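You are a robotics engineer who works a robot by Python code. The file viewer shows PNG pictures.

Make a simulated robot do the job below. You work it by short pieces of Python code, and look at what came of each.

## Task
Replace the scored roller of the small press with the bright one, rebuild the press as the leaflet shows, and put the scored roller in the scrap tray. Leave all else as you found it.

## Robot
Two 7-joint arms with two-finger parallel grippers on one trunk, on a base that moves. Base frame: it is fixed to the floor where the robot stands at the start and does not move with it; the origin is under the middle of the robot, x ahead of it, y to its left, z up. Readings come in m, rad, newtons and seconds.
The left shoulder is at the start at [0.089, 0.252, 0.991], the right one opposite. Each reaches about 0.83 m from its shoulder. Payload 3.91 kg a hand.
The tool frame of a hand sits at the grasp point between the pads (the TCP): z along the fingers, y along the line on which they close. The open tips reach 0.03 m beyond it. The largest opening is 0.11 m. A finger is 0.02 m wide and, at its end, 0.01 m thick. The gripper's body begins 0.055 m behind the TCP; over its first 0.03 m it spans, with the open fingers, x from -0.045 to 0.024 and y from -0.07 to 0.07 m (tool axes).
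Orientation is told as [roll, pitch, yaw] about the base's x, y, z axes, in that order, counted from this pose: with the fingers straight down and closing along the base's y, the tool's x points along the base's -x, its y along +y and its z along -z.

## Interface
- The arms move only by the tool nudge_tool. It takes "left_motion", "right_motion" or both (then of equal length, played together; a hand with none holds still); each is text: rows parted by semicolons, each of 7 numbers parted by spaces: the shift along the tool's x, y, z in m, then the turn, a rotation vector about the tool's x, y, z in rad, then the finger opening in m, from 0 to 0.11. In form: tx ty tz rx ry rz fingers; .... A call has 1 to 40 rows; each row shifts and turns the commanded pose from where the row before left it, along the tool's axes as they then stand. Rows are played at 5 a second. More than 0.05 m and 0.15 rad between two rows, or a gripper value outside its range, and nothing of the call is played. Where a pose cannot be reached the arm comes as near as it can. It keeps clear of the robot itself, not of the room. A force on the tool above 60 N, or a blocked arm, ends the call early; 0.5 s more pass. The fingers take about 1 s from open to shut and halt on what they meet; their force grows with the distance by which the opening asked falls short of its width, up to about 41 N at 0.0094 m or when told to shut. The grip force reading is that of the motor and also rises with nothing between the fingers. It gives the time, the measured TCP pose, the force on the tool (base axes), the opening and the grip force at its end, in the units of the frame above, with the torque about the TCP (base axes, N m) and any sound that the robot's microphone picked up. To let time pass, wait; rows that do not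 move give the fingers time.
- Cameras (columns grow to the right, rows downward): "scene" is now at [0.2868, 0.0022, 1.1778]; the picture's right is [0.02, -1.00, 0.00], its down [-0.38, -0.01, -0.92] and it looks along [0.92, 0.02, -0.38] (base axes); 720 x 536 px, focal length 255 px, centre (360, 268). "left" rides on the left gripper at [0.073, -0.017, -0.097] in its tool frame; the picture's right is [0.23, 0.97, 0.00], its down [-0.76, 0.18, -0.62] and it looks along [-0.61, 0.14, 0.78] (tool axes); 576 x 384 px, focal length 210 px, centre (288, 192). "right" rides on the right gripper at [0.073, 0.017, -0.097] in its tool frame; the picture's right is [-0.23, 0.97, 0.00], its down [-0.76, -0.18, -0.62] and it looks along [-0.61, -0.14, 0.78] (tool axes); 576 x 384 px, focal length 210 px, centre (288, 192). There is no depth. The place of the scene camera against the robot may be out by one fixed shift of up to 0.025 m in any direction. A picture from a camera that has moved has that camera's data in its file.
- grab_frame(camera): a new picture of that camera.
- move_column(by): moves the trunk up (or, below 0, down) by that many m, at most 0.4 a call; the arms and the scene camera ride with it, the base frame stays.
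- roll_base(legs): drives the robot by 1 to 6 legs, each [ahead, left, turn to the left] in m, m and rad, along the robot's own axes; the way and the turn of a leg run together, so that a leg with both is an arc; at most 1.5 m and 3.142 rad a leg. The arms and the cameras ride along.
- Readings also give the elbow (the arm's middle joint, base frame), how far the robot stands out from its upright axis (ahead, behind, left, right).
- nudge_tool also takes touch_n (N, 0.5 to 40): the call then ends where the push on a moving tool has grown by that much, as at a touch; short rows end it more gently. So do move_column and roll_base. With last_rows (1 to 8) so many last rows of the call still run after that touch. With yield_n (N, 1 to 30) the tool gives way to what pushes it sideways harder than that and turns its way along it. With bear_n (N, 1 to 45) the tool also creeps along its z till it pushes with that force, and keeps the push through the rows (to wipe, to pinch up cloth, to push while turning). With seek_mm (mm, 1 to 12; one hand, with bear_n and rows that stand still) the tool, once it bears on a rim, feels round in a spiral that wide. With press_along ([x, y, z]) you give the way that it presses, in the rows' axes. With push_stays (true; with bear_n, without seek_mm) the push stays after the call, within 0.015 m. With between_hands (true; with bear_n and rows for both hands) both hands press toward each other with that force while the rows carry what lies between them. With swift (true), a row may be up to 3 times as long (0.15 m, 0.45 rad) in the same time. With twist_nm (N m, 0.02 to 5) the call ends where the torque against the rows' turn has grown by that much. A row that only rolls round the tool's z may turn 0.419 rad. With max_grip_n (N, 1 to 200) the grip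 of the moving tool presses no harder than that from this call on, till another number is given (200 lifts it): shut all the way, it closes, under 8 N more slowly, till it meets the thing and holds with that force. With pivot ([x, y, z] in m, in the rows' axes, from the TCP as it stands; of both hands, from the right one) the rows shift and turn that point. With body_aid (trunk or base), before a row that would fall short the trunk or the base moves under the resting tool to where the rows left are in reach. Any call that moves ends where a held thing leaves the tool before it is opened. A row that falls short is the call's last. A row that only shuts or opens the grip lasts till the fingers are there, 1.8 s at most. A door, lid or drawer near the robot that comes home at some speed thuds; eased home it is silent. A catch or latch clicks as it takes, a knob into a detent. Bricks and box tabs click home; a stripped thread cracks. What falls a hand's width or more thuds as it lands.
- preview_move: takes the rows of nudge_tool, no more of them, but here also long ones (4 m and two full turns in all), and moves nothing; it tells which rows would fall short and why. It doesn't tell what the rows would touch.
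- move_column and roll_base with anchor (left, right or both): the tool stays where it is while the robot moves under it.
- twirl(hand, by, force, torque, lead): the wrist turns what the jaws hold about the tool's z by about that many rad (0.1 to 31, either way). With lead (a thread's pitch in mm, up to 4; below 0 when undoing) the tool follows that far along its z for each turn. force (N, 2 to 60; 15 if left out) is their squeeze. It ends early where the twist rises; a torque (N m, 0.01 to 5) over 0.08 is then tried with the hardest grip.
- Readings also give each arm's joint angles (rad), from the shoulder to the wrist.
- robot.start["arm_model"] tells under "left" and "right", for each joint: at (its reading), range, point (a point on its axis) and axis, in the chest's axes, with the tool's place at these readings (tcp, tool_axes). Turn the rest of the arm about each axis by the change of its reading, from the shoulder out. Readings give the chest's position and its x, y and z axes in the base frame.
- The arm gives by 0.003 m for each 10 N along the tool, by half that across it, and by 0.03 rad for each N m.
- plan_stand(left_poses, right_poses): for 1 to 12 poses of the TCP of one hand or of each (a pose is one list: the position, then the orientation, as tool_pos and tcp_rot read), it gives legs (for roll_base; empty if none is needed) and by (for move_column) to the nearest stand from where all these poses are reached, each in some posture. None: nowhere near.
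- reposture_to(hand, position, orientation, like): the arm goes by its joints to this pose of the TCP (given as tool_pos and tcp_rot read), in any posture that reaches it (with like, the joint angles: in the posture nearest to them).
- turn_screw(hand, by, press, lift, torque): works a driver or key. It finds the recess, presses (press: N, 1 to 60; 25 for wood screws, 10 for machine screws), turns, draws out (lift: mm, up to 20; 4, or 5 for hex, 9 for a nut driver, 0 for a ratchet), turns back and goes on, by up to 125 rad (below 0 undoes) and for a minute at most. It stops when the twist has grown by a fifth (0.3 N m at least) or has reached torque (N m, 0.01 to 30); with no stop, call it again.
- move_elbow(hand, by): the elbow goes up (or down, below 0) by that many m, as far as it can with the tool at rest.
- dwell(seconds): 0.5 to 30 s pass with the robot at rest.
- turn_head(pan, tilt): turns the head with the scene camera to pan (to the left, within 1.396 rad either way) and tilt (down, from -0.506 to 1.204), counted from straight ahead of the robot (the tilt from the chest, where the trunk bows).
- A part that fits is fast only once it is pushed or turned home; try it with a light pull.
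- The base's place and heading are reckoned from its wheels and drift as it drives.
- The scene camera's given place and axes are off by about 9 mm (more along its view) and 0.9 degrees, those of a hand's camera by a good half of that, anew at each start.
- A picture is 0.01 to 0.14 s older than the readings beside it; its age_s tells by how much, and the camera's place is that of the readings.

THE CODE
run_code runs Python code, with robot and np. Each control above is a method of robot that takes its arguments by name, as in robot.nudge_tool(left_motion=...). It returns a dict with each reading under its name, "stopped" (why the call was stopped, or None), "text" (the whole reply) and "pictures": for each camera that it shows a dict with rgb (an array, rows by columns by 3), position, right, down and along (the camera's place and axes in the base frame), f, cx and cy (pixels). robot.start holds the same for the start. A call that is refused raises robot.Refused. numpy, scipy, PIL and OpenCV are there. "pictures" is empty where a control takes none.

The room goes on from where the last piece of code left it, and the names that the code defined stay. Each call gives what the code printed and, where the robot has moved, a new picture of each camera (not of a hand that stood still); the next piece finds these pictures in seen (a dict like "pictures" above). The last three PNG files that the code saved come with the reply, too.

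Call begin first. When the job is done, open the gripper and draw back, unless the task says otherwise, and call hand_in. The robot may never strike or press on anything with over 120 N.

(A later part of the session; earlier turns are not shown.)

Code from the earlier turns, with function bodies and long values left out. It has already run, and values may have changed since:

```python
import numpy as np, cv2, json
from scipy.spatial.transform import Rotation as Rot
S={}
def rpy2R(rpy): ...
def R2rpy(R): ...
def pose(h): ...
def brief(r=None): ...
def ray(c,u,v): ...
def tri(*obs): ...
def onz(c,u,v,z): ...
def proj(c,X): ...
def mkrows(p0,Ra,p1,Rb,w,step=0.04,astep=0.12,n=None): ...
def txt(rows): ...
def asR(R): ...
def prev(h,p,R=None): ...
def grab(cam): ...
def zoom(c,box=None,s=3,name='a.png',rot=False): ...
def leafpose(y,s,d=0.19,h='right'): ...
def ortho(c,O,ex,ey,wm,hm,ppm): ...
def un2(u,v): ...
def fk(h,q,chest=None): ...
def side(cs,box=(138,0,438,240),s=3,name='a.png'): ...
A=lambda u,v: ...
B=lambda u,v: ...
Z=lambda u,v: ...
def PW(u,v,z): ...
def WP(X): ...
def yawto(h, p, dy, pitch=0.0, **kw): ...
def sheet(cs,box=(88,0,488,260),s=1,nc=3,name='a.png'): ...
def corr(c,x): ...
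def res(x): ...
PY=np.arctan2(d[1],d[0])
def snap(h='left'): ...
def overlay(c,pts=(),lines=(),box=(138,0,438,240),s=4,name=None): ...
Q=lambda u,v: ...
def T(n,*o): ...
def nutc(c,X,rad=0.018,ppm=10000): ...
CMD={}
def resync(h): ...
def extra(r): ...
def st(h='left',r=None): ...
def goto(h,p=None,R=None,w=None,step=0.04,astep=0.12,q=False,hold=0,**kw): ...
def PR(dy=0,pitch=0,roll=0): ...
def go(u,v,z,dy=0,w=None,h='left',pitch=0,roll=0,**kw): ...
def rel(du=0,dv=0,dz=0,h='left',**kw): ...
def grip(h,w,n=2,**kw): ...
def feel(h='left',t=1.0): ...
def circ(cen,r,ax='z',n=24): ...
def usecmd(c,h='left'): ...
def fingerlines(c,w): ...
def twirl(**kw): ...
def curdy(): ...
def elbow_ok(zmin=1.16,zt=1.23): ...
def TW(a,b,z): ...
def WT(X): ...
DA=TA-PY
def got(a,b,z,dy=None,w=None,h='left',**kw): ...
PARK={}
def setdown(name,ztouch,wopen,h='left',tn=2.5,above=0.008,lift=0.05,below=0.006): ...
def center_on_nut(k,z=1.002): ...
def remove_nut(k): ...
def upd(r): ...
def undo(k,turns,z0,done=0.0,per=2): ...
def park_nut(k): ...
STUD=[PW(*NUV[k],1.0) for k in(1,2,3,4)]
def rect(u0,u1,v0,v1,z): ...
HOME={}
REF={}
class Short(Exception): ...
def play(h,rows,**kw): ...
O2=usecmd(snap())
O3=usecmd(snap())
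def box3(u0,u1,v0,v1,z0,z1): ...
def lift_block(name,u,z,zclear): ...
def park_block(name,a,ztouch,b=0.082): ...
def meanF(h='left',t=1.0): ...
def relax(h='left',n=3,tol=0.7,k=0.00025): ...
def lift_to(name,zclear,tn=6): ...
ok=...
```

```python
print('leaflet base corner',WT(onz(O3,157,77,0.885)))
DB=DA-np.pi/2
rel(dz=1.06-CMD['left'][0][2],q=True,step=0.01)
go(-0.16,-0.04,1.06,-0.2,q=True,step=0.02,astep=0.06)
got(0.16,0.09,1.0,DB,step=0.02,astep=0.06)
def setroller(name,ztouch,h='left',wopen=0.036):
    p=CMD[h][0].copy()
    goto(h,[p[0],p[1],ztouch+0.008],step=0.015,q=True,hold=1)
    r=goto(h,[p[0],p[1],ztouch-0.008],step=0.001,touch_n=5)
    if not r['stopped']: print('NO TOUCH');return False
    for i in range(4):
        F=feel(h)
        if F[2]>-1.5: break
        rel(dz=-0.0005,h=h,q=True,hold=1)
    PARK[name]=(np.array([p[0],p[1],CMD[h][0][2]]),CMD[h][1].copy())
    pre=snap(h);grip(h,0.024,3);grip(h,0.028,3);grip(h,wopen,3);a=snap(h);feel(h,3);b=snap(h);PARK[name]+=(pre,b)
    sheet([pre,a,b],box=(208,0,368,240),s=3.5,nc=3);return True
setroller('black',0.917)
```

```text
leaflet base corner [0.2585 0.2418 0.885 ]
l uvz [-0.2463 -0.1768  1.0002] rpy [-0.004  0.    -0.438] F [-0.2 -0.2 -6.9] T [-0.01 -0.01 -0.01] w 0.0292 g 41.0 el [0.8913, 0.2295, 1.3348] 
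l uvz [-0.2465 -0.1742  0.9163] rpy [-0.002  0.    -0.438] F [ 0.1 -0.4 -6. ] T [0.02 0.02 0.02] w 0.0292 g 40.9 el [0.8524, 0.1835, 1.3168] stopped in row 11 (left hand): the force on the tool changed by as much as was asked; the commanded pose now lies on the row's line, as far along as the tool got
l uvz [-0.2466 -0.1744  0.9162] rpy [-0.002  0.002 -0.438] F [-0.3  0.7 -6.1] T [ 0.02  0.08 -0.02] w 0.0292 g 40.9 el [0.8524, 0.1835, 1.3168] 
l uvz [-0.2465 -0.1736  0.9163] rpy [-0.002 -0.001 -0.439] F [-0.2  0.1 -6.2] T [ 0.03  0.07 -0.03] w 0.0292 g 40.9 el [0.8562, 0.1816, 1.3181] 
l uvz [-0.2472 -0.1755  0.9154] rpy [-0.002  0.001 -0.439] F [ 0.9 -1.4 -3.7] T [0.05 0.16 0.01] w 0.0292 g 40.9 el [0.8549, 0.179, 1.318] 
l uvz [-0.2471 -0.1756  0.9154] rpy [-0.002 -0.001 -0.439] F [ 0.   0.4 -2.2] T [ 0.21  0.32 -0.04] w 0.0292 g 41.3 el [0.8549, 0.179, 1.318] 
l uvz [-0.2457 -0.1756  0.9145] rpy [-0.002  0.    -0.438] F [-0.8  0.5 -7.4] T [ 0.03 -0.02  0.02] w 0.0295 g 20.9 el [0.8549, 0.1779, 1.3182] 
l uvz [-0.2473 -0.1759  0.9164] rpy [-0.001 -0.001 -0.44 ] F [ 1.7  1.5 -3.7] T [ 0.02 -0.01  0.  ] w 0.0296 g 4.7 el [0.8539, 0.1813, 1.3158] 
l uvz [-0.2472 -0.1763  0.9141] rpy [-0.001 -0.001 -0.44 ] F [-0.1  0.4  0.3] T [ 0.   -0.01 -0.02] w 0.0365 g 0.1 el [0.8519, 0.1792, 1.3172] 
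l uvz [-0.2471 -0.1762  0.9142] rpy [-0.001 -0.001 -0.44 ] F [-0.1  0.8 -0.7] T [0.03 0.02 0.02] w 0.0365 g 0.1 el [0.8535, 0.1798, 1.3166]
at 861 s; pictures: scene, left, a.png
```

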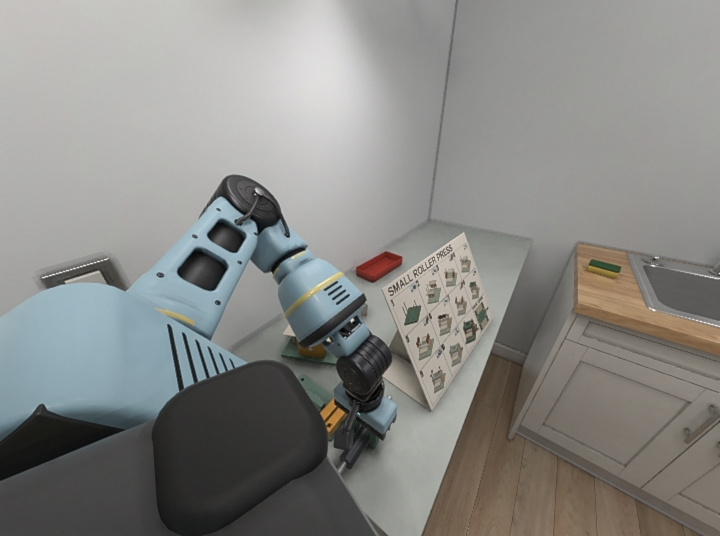

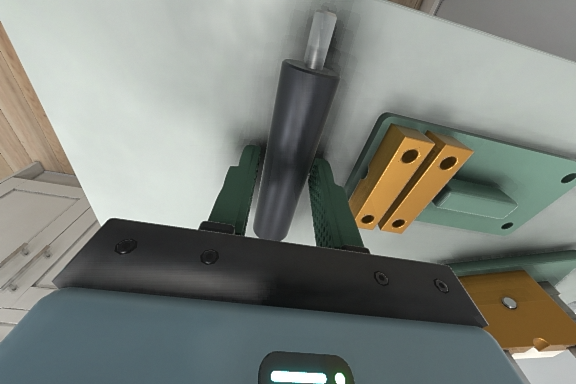

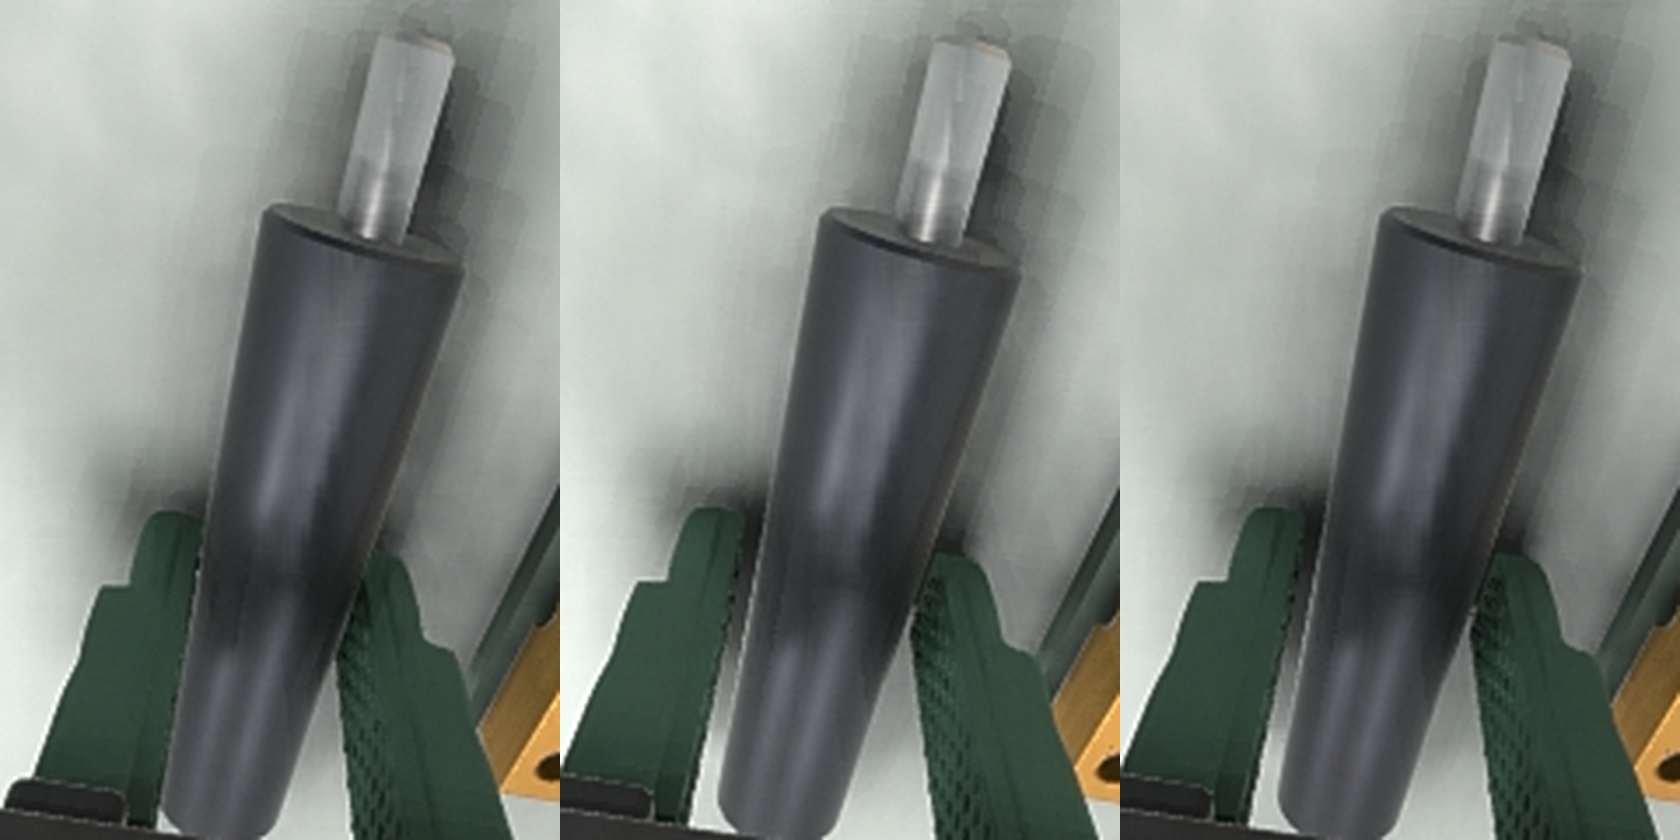

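```python
grip('left',0.041,2)
rel(dz=0.04,step=0.008,q=True);feel(t=2);c=snap()
got(0.16,0.09,1.0,DB,q=True);go(-0.13,-0.03,1.05,0,q=True)
def lift_block(name,u,v,z,zclear):
    go(u,v,1.045,0,w=0.09,q=True,hold=1)
    r=go(u,v,z,0,step=0.005,touch_n=3,hold=1)
    if r['stopped']: return False
    REF[name]=[usecmd(snap())]
    grip('left',0.0,4,max_grip_n=25);relax()
    HOME[name]=WP(CMD['left'][0]);REF[name].append(usecmd(snap()))
    return lift_to(name,zclear)
ok=lift_block('midN',-0.0708,-0.0003,0.967,1.05)
sheet([c,REF['midN'][1],REF['midN'][-2],REF['midN'][-1]],box=(208,80,368,220),s=5,nc=2)
```

```text
l uvz [-0.247  -0.1767  0.9142] rpy [-0.001 -0.001 -0.44 ] F [ 0.2  0.3 -0.3] T [-0.04  0.01  0.01] w 0.0416 g 0.0 el [0.8513, 0.1781, 1.3156] 
l uvz [-0.246  -0.177   0.9537] rpy [-0.001 -0.001 -0.44 ] F [0.1 0.6 0.4] T [-0.03 -0.01  0.  ] w 0.0416 g 0.1 el [0.8646, 0.1962, 1.3387] 
l uvz [-0.0707  0.0003  0.965 ] rpy [0.002 0.003 0.003] F [-0.5 -0.2  0.5] T [-0.01 -0.    0.  ] w 0.0899 g 0.0 el [0.9443, 0.3693, 1.1724] 
l uvz [-0.0705  0.0002  0.9652] rpy [-0.     0.001  0.003] F [1.1 0.1 0.5] T [ 0.12  0.02 -0.02] w 0.0714 g 24.8 el [0.9418, 0.3722, 1.1728] 
  F [0.  0.2 0.3]
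l uvz [-0.0694 -0.0004  0.9739] rpy [-0.002 -0.002  0.004] F [ 0.1 -0.1 -3.1] T [ 0.01 -0.01 -0.01] w 0.0714 g 24.5 el [0.9432, 0.3705, 1.1711] 
l uvz [-0.0705 -0.0006  0.9854] rpy [-0.002  0.     0.004] F [-0.2  0.9 -3.6] T [ 0.04  0.01 -0.01] w 0.0714 g 24.2 el [0.9431, 0.3717, 1.1743] 
l uvz [-0.0709 -0.0002  0.9945] rpy [0.    0.    0.004] F [-0.3  2.  -4. ] T [0.08 0.02 0.04] w 0.0714 g 23.9 el [0.9442, 0.3702, 1.1734] 
l uvz [-0.0703  0.0003  1.0034] rpy [-0.002  0.     0.004] F [-0.1  0.1 -3.7] T [ 0.04 -0.01  0.04] w 0.0714 g 24.0 el [0.9434, 0.3676, 1.1751] 
l uvz [-0.0707 -0.0008  1.0141] rpy [-0.002  0.     0.004] F [-0.6 -0.4 -3. ] T [0.   0.   0.01] w 0.0714 g 23.7 el [0.9443, 0.3705, 1.1753] 
l uvz [-0.0706 -0.0004  1.0253] rpy [-0.002  0.     0.004] F [ 0.1  0.6 -2.9] T [0.03 0.01 0.  ] w 0.0714 g 24.1 el [0.9433, 0.3676, 1.1766] 
l uvz [-0.0703 -0.0003  1.0367] rpy [-0.002 -0.002  0.004] F [ 0.   0.4 -2.9] T [0.05 0.01 0.  ] w 0.0714 g 23.8 el [0.9432, 0.3683, 1.1784] 
l uvz [-0.07   -0.0012  1.0461] rpy [-0.002  0.     0.004] F [ 1.   0.3 -3.2] T [0.04 0.   0.  ] w 0.0714 g 24.0 el [0.9435, 0.3644, 1.1813] 
l uvz [-0.0702 -0.001   1.0486] rpy [-0.004  0.     0.004] F [ 0.4  0.5 -3. ] T [0.01 0.01 0.  ] w 0.0714 g 23.8 el [0.9445, 0.3661, 1.1828]
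at 893 s; pictures: scene, left, a.png
```

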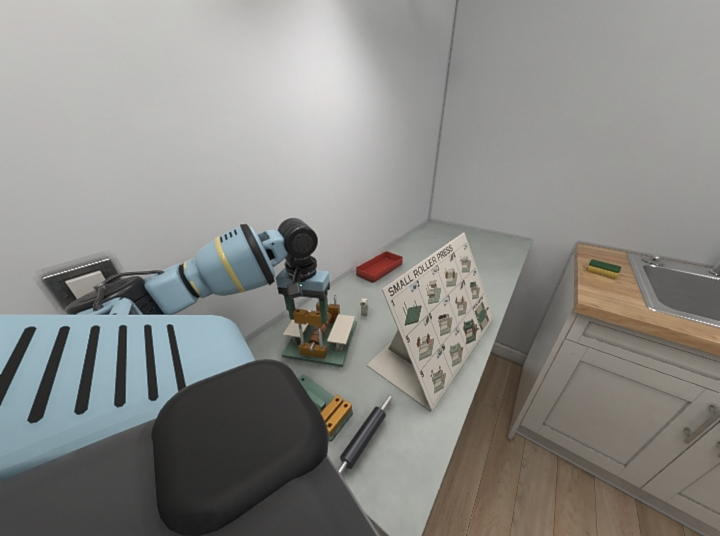

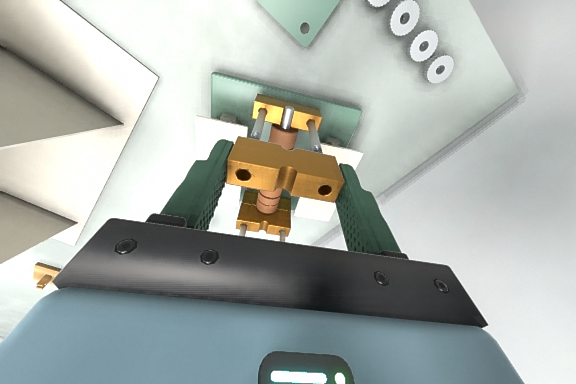

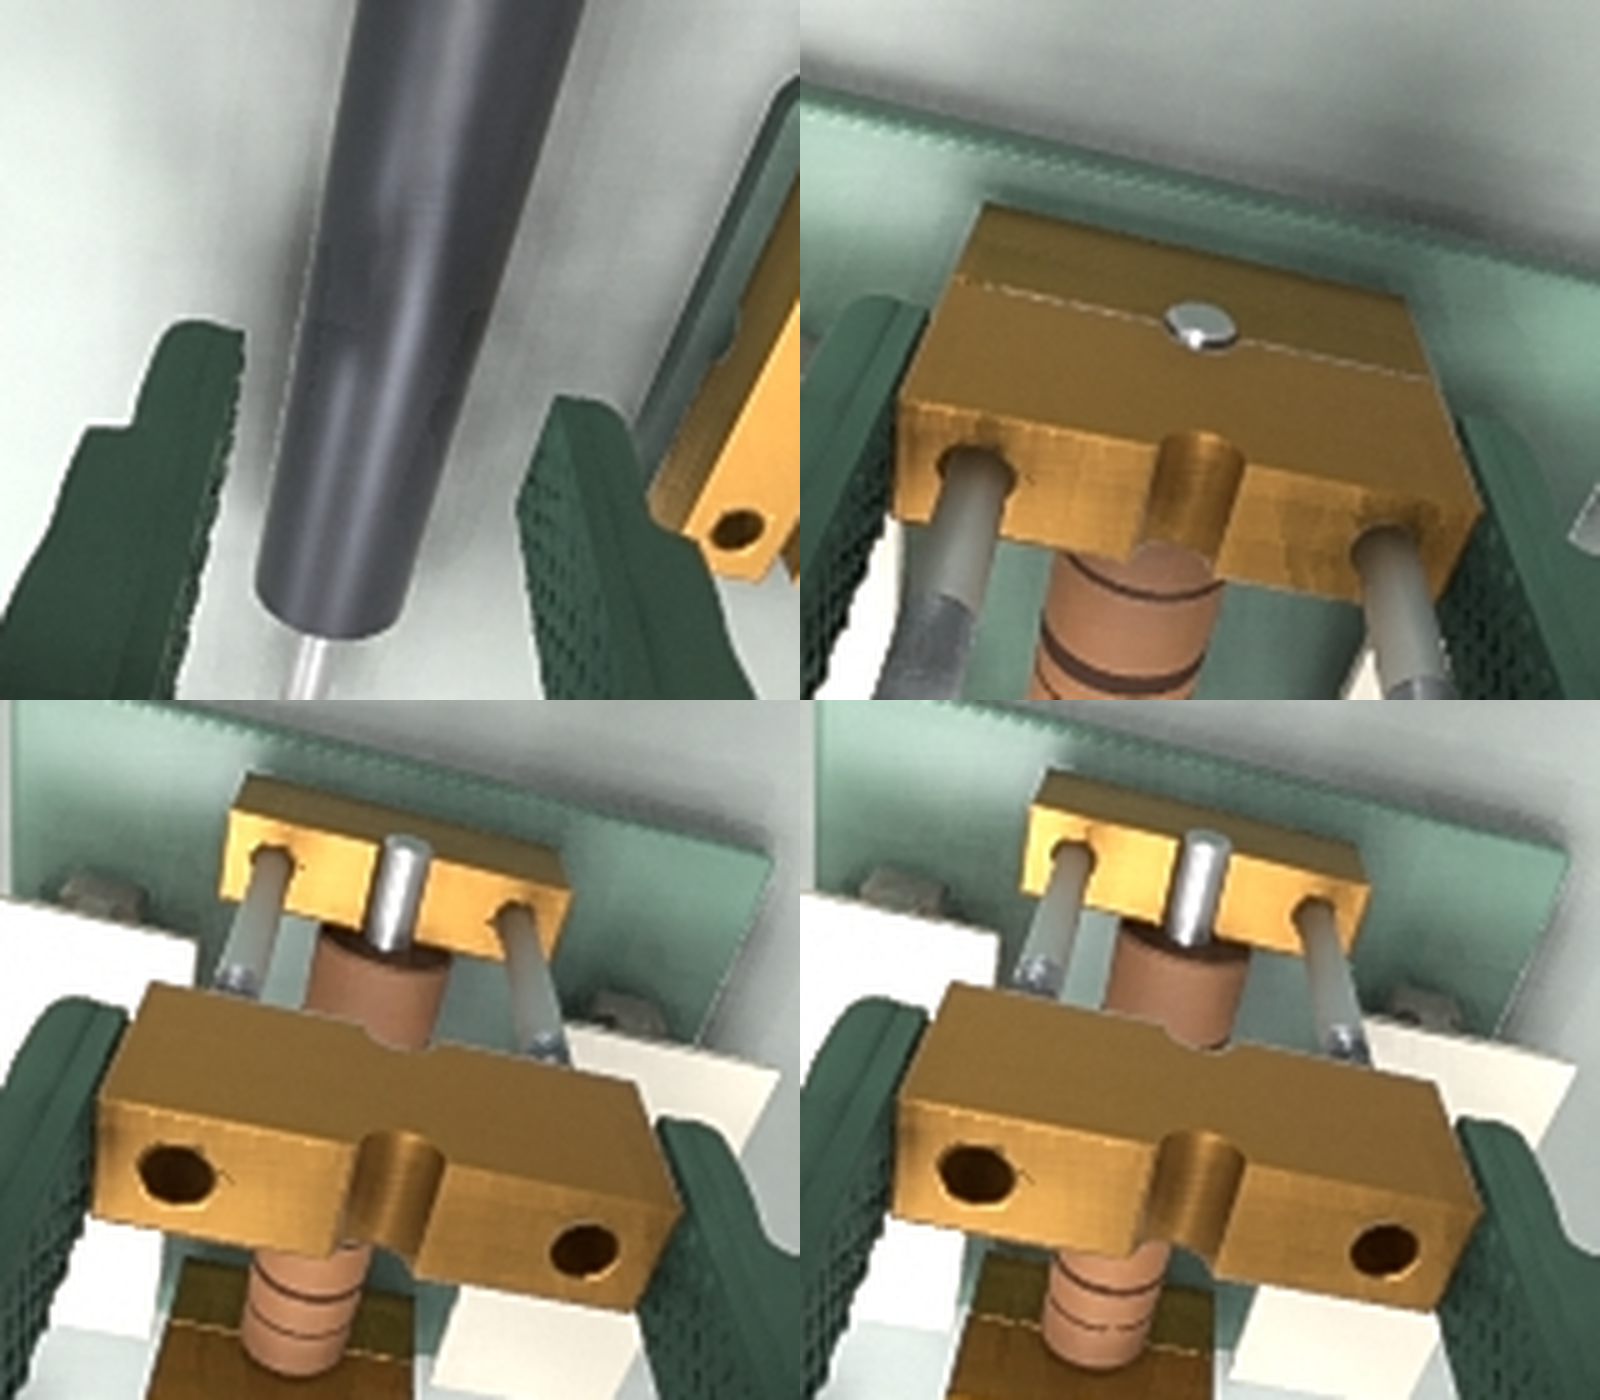

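```python
def park_block(name,a,ztouch,b=0.082):
    rel(dz=1.065-CMD['left'][0][2],q=True,step=0.01)
    go(-0.14,-0.02,1.065,0.6,q=True,step=0.03,astep=0.1)
    got(a,b,1.03,q=True,step=0.03,astep=0.1)
    r=got(a,b,0.945,q=True,step=0.005,touch_n=4)
    if r['stopped']: return False
    ok=setdown(name,ztouch,0.09,above=0.008,below=0.008,lift=0.1)
    go(-0.14,-0.02,1.06,0.6,q=True,step=0.03,astep=0.1)
    return ok
ok=park_block('midN',0.358,0.931)
if ok: ok=lift_block('midF',0.0708,-0.001,0.967,1.05)
sheet(list(PARK['midN'][2:])+[REF['midF'][1],REF['midF'][-1]],box=(208,100,368,220),s=5,nc=2)
```

```text
l uvz [-0.1689  0.0071  0.93  ] rpy [-0.001  0.     1.128] F [-0.7  0.2 -3.5] T [ 0.02 -0.    0.02] w 0.0714 g 24.1 el [0.9347, 0.4497, 1.1428] stopped in row 11 (left hand): the force on the tool changed by as much as was asked; the commanded pose now lies on the row's line, as far along as the tool got
l uvz [-0.1689  0.0073  0.9302] rpy [0.001 0.    1.128] F [ 0.1 -1.   0.1] T [ 0.   -0.01 -0.01] w 0.0899 g 0.1 el [0.9347, 0.4497, 1.1428] 
l uvz [ 0.0712 -0.0014  0.9703] rpy [ 0.005 -0.003 -0.002] F [-0.1  1.   0.1] T [-0.01  0.01  0.  ] w 0.0899 g 0.0 el [0.8912, 0.2237, 1.2912] 
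l uvz [ 0.0711 -0.0011  0.9702] rpy [ 0.005 -0.001 -0.002] F [0.6 0.4 0. ] T [-0.01 -0.   -0.02] w 0.0716 g 23.1 el [0.8912, 0.2237, 1.2912] 
  F [-0.8  1.  -0.6]
  F [-1.5  1.4  0.9]
  F [ 0.1 -0.6  0.1]
l uvz [ 0.0719 -0.0013  0.9798] rpy [ 0.006 -0.001 -0.002] F [ 0.6 -0.4 -2.6] T [-0.03  0.01  0.  ] w 0.0716 g 23.9 el [0.8932, 0.2254, 1.2948] 
l uvz [ 0.0715 -0.0001  0.9871] rpy [ 0.006 -0.001 -0.002] F [-0.5 -0.5 -3.5] T [-0.03  0.02 -0.02] w 0.0716 g 23.3 el [0.897, 0.2286, 1.2984] 
l uvz [ 0.0704 -0.0009  0.9988] rpy [ 0.006 -0.001 -0.002] F [ 0.1 -0.9 -2.7] T [ 0.   -0.04  0.  ] w 0.0716 g 23.5 el [0.897, 0.2328, 1.3047] 
l uvz [ 0.0708 -0.001   1.0085] rpy [ 0.006 -0.001 -0.   ] F [ 0.5 -0.6 -3.1] T [0. 0. 0.] w 0.0716 g 23.6 el [0.8973, 0.2316, 1.3059] 
l uvz [ 0.0703 -0.001   1.0176] rpy [ 0.006 -0.001 -0.002] F [ 0.4 -0.3 -2.6] T [-0.    0.04  0.02] w 0.0716 g 23.1 el [0.9025, 0.2354, 1.3076] 
l uvz [ 0.0697 -0.0005  1.0264] rpy [ 0.006 -0.001 -0.002] F [ 0.7  0.6 -3.5] T [-0.02  0.05  0.02] w 0.0716 g 23.4 el [0.9005, 0.2416, 1.3117] 
l uvz [ 0.0709 -0.0022  1.0379] rpy [ 0.005 -0.001 -0.   ] F [ 0.9 -0.6 -3.5] T [0.04 0.01 0.03] w 0.0716 g 23.5 el [0.9015, 0.2434, 1.3147] 
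l uvz [ 0.0705 -0.0009  1.0471] rpy [ 0.005 -0.001 -0.002] F [-0.6  0.2 -2.8] T [ 0.   -0.04  0.01] w 0.0716 g 23.4 el [0.901, 0.2443, 1.3174] 
l uvz [ 0.0709 -0.0015  1.0501] rpy [ 0.006 -0.001 -0.   ] F [-0.4  0.7 -2.8] T [0.01 0.01 0.02] w 0.0716 g 23.2 el [0.9032, 0.2411, 1.3189]
at 939 s; pictures: scene, left, a.png
```

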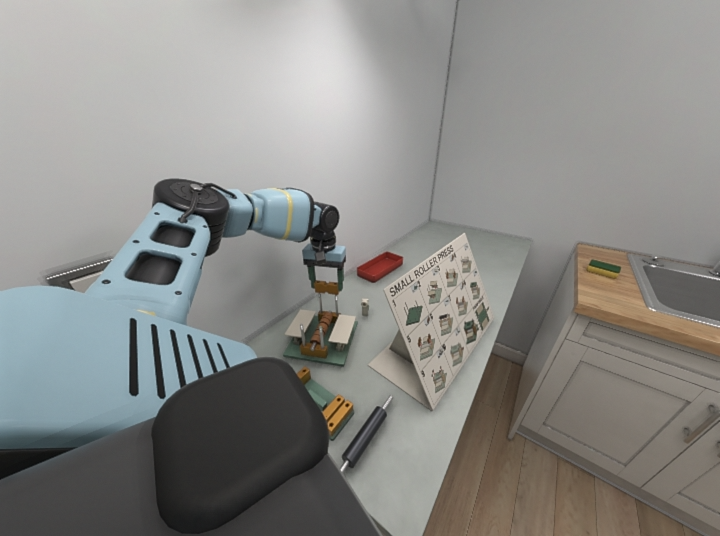

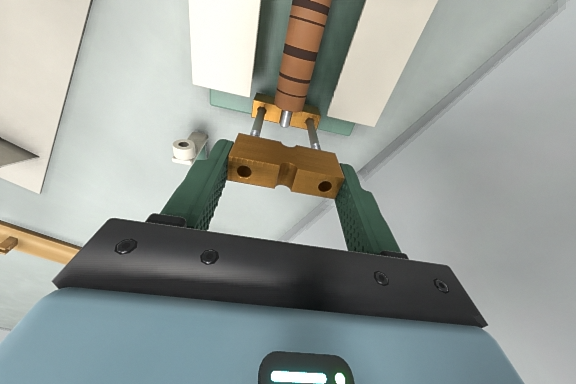

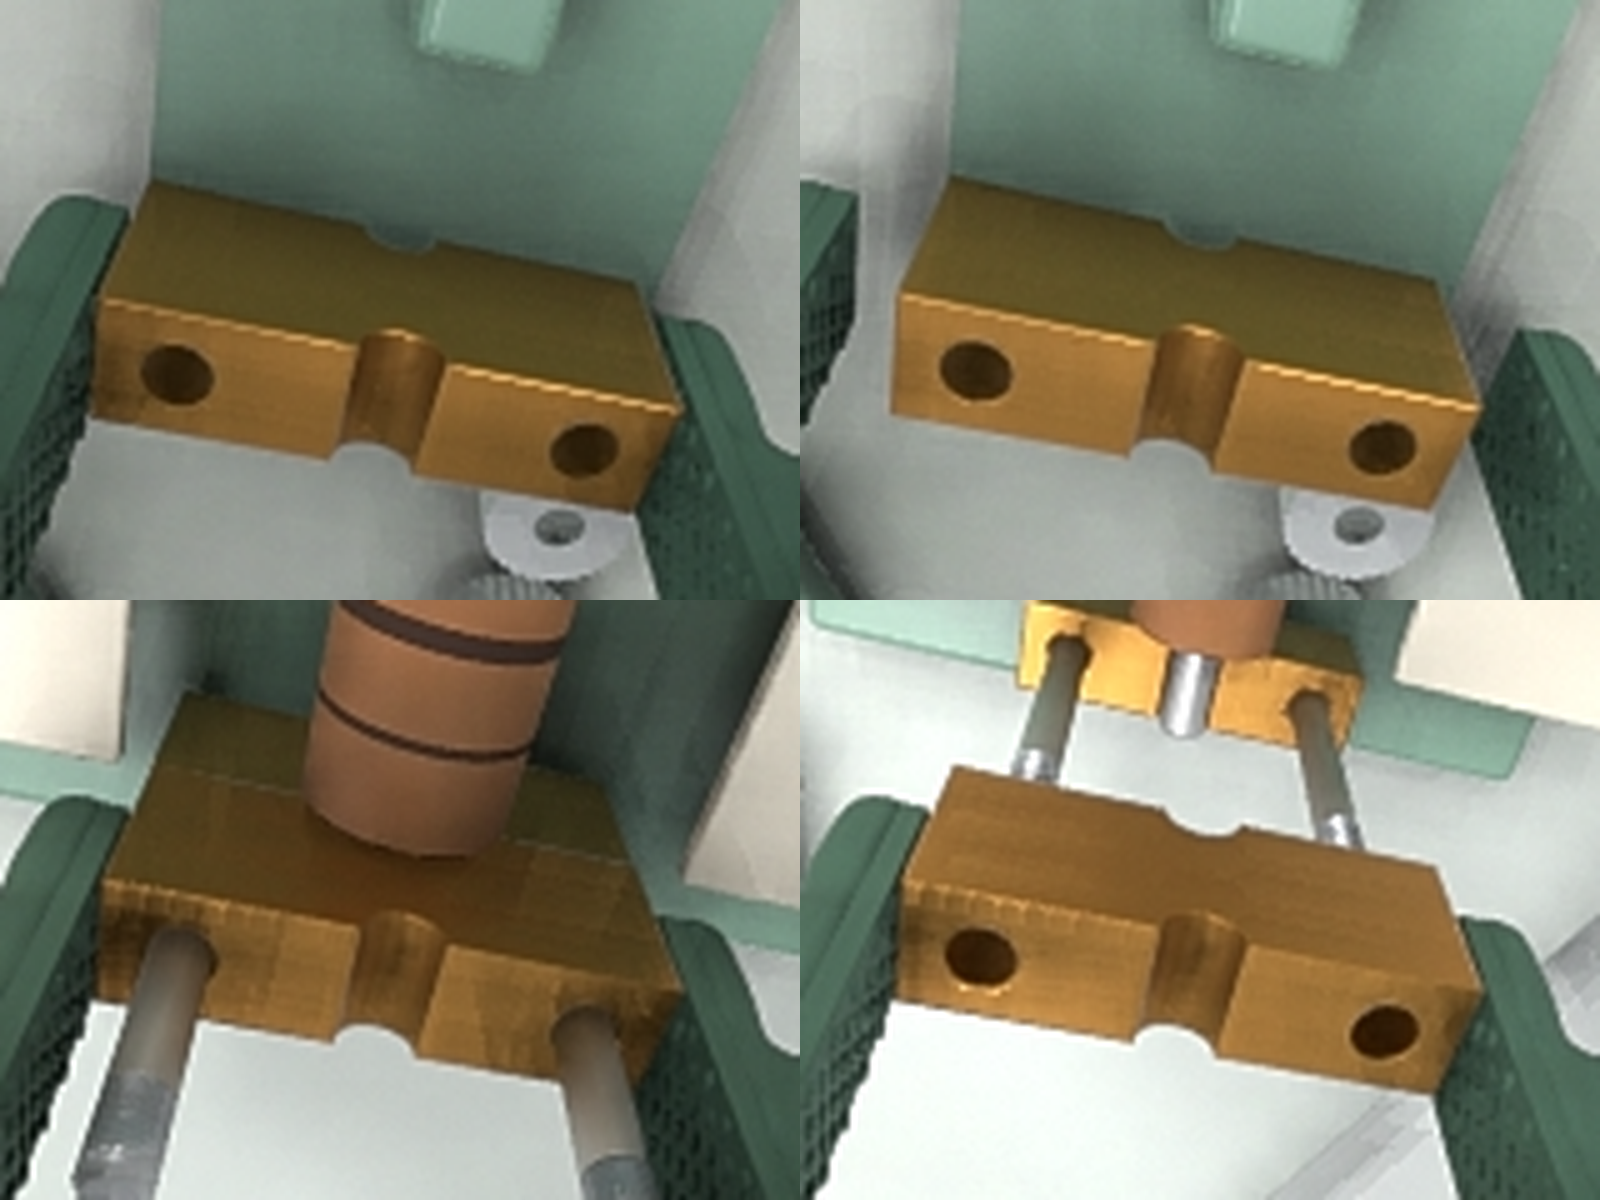

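```python
ok=park_block('midF',0.333,0.934)
go(0,-0.0005,1.03,0,w=0.038,hold=1)
O4=usecmd(snap())
for u,v in[(340,292),(280,822),(740,402),(588,878)]: print(WP(onz(O2,188+u/5,v/5,0.942)))
L=[circ((.059,0,.926),.015,'u'),circ((-.059,0,.926),.015,'u'),rect(-.054,.054,-.04,.04,.942)]
overlay(O4,STUD,L,box=(188,0,408,240),s=5,name='a.png');
```

```text
l uvz [-0.1812 -0.0152  0.931 ] rpy [0.001 0.    1.131] F [ 0.2  0.3 -3.2] T [ 0.01 -0.04  0.01] w 0.0716 g 23.1 el [0.9352, 0.4359, 1.1472] stopped in row 13 (left hand): the force on the tool changed by as much as was asked; the commanded pose now lies on the row's line, as far along as the tool got
l uvz [-0.1811 -0.015   0.931 ] rpy [0.001 0.    1.131] F [-0.4 -0.8 -0.4] T [-0.02 -0.03  0.01] w 0.0897 g 0.0 el [0.9352, 0.4359, 1.1472] 
l uvz [-0.0003 -0.0002  1.0283] rpy [-0.001  0.001 -0.   ] F [ 0.3 -0.4  0. ] T [-0.04  0.    0.01] w 0.0452 g 0.2 el [0.9399, 0.309, 1.2696] 
[-0.0569 -0.0385  0.942 ]
[ 0.0554 -0.0386  0.942 ]
[-0.0561  0.0375  0.942 ]
[0.0547 0.0391 0.942 ]
at 960 s; pictures: scene, left, a.png
```

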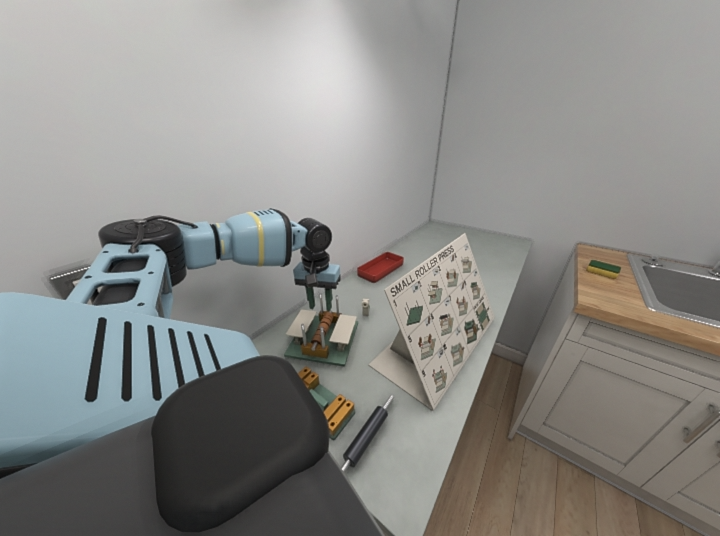

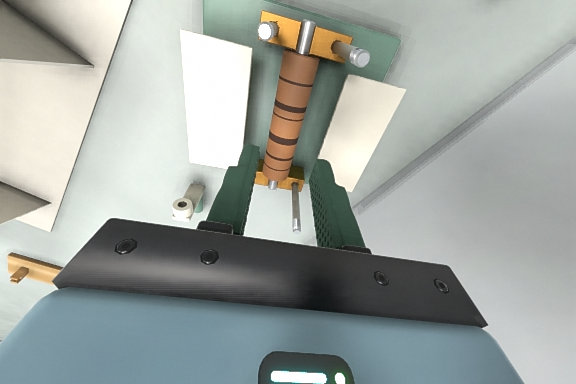

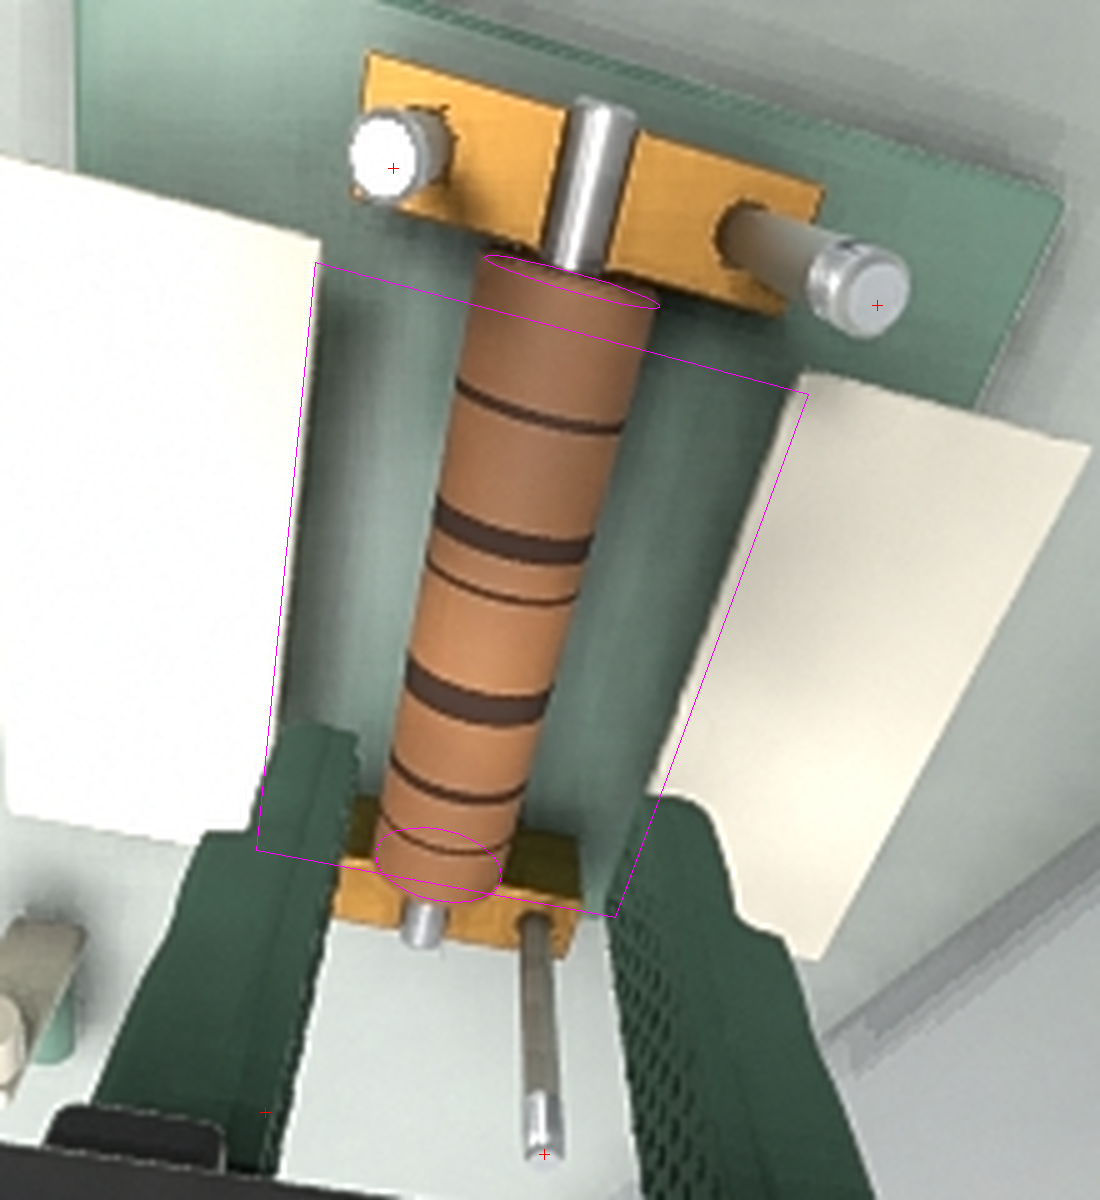

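```python
grip('left',0.036,2)
r=go(0,-0.0007,0.946,0,step=0.004,touch_n=3,hold=1)
REF['scored']=[usecmd(snap())]
if not r['stopped']:
    grip('left',0.0,4,max_grip_n=200);relax(tol=1.2)
    HOME['scored']=WP(CMD['left'][0]);REF['scored'].append(usecmd(snap()))
    ok=lift_to('scored',0.986,tn=15);feel()
    sheet(REF['scored'][1:3]+REF['scored'][-1:],box=(228,0,388,240),s=3.5,nc=3)
```

```text
l uvz [ 0.0002 -0.0004  1.0293] rpy [-0.001  0.001 -0.003] F [-0.1  0.1 -0.4] T [-0.02 -0.01  0.01] w 0.036 g 0.0 el [0.9397, 0.3126, 1.2717] 
l uvz [-0.0001 -0.001   0.9461] rpy [ 0.001  0.001 -0.003] F [ 0.3  0.7 -0.2] T [ 0.    0.   -0.01] w 0.036 g 0.1 el [0.9262, 0.2828, 1.2733] 
l uvz [-0.0004 -0.0008  0.9463] rpy [ 0.001  0.001 -0.003] F [-0.5  0.5  0.9] T [ 0.03  0.29 -0.01] w 0.0292 g 40.9 el [0.9262, 0.2828, 1.2733] 
  F [-0.6  1.2 -0.1]
  F [0.4 1.3 1.3]
  F [-0.4 -0.3 -0.3]
l uvz [0.001  0.0002 0.9556] rpy [ 0.003  0.    -0.004] F [-0.9  0.5 -7.4] T [ 0.03 -0.02  0.  ] w 0.0292 g 40.9 el [0.9301, 0.288, 1.2718] 
l uvz [ 0.0013 -0.001   0.9661] rpy [ 0.003  0.002 -0.002] F [-1.2 -0.  -7. ] T [-0.02 -0.01  0.  ] w 0.0292 g 41.1 el [0.9302, 0.2942, 1.2757] 
l uvz [ 0.0009 -0.0023  0.9759] rpy [ 0.001  0.    -0.002] F [-0.1 -0.1 -5.8] T [-0.02  0.01 -0.02] w 0.0292 g 41.2 el [0.9352, 0.2979, 1.2726] 
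l uvz [ 0.0012 -0.0003  0.9876] rpy [ 0.003  0.    -0.002] F [-0.1 -0.1 -6.8] T [-0.02 -0.03  0.03] w 0.0292 g 40.9 el [0.9372, 0.3021, 1.2738] 
l uvz [ 0.0011 -0.0002  0.9874] rpy [ 0.003  0.002 -0.002] F [-1.2 -0.5 -6.3] T [ 0.   -0.01  0.  ] w 0.0292 g 41.4 el [0.9372, 0.3021, 1.2738]
at 980 s; pictures: scene, left, a.png
```

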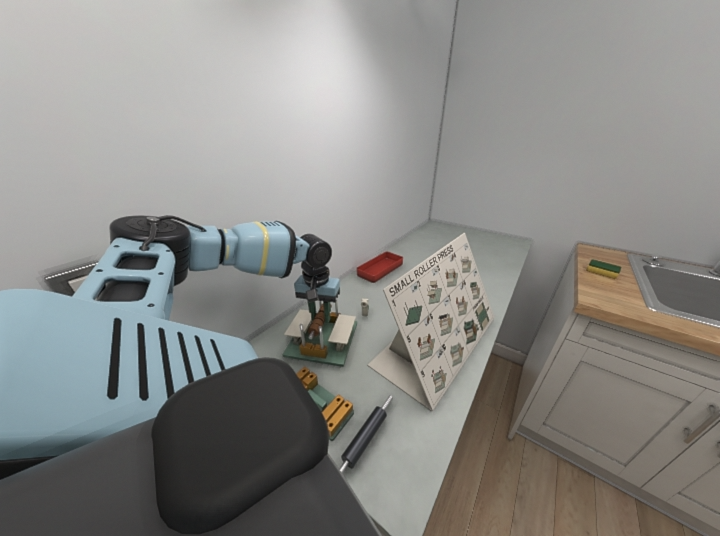

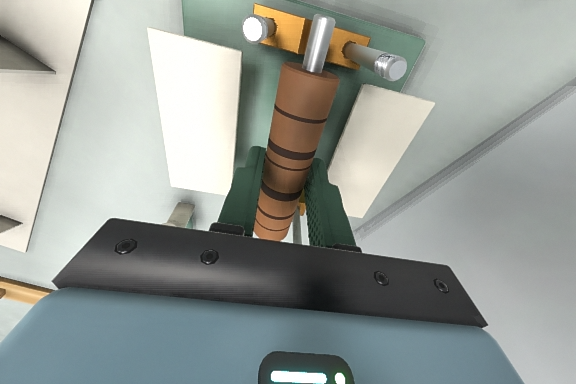

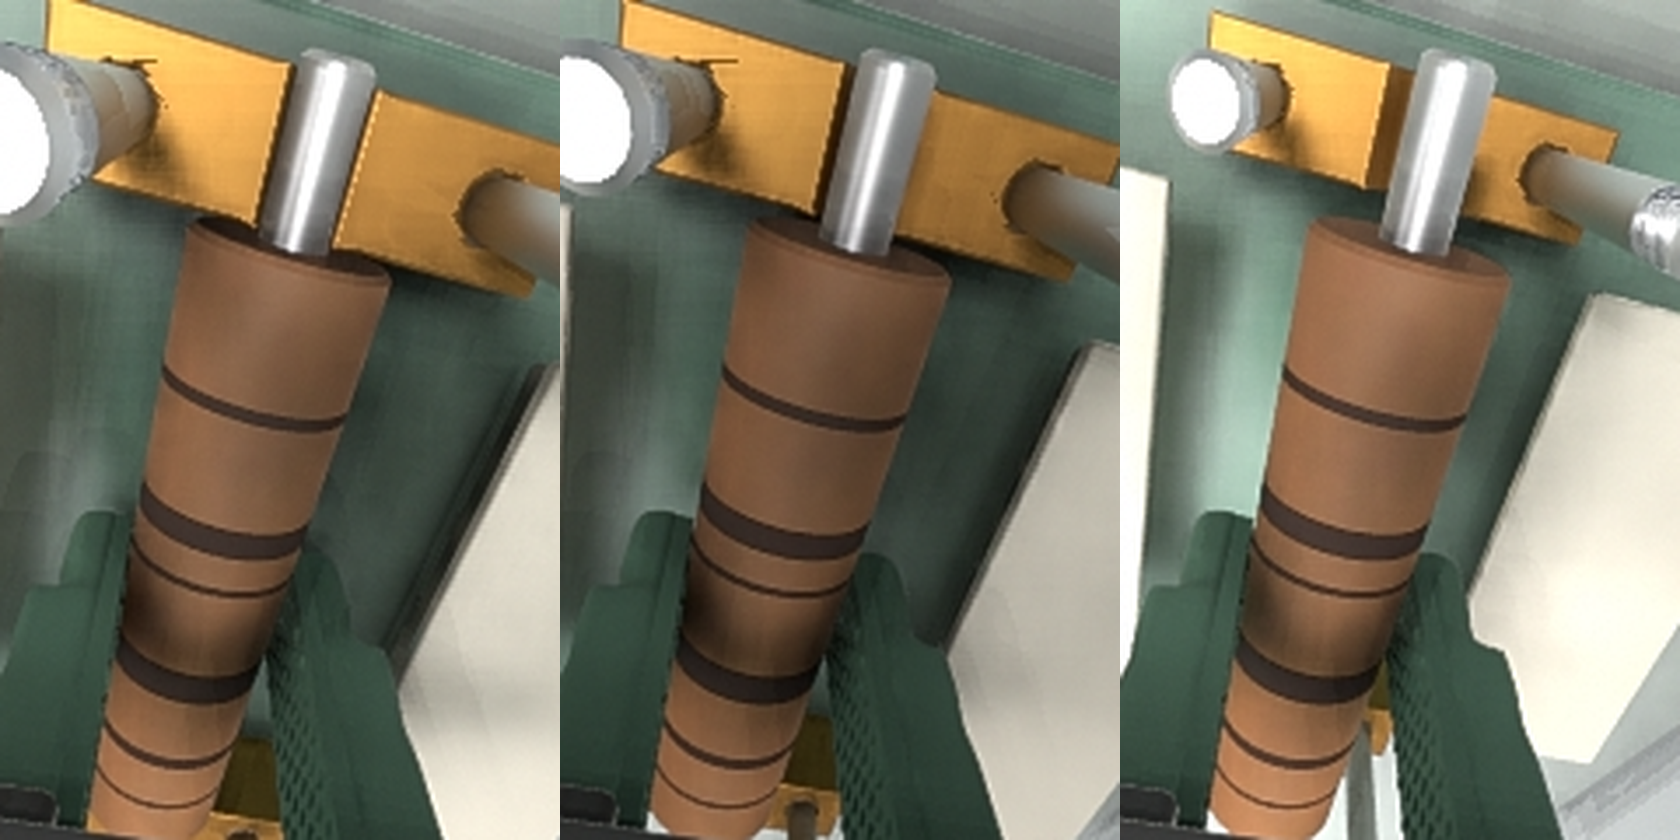

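```python
rel(dz=1.06-CMD['left'][0][2],q=True,step=0.01)
go(-0.16,-0.04,1.06,-0.2,q=True,step=0.02,astep=0.06)
got(0.16,0.10,1.02,DB,step=0.02,astep=0.06,q=True)
got(0.102,0.10,0.99,DB,step=0.02,astep=0.06)
ok=setroller('scored',0.917)
```

```text
l uvz [-0.2623 -0.2314  0.9901] rpy [-0.001 -0.003 -0.439] F [ 0.3  0.4 -7.2] T [0.   0.   0.03] w 0.0292 g 40.6 el [0.831, 0.1688, 1.3444] 
l uvz [-0.2619 -0.2315  0.9168] rpy [ 0.001 -0.001 -0.439] F [ 0.1 -0.2 -5.8] T [0.01 0.03 0.01] w 0.0292 g 40.8 el [0.8051, 0.138, 1.314] stopped in row 12 (left hand): the force on the tool changed by as much as was asked; the commanded pose now lies on the row's line, as far along as the tool got
l uvz [-0.2618 -0.2316  0.9168] rpy [ 0.001 -0.001 -0.439] F [-0.3  0.2 -6.6] T [0.07 0.02 0.  ] w 0.0292 g 41.5 el [0.8051, 0.138, 1.314] 
l uvz [-0.2618 -0.2316  0.9168] rpy [ 0.001 -0.001 -0.439] F [ 0.8 -0.  -5.8] T [0.02 0.03 0.  ] w 0.0292 g 41.8 el [0.8051, 0.138, 1.314] 
l uvz [-0.263  -0.2314  0.9168] rpy [ 0.    -0.001 -0.439] F [-1.3  0.  -4.5] T [-0.05 -0.07  0.02] w 0.0292 g 41.4 el [0.8051, 0.138, 1.314] 
l uvz [-0.2628 -0.231   0.9167] rpy [ 0.002 -0.001 -0.439] F [0.1 1.8 2. ] T [ 0.12  0.08 -0.12] w 0.0292 g 41.1 el [0.8051, 0.138, 1.314] 
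l uvz [-0.2619 -0.2316  0.9167] rpy [-0.001 -0.002 -0.437] F [-0.4 -0.6 -7. ] T [ 0.01 -0.03 -0.03] w 0.029 g 21.1 el [0.8051, 0.138, 1.314] 
l uvz [-0.2609 -0.2307  0.9174] rpy [-0.002 -0.001 -0.439] F [-0.6  0.1 -4. ] T [ 0.02  0.02 -0.01] w 0.0291 g 4.9 el [0.803, 0.1421, 1.3179] 
l uvz [-0.2608 -0.2311  0.9172] rpy [-0.002 -0.001 -0.439] F [0.3 1.  0.5] T [-0.01 -0.02 -0.02] w 0.0361 g 0.1 el [0.8042, 0.1424, 1.3144] 
l uvz [-0.2608 -0.231   0.9173] rpy [-0.002 -0.001 -0.439] F [ 0.4 -0.   0.1] T [-0.01 -0.04 -0.02] w 0.0361 g 0.1 el [0.8039, 0.1429, 1.3182]
at 1006 s; pictures: scene, left, a.png
```

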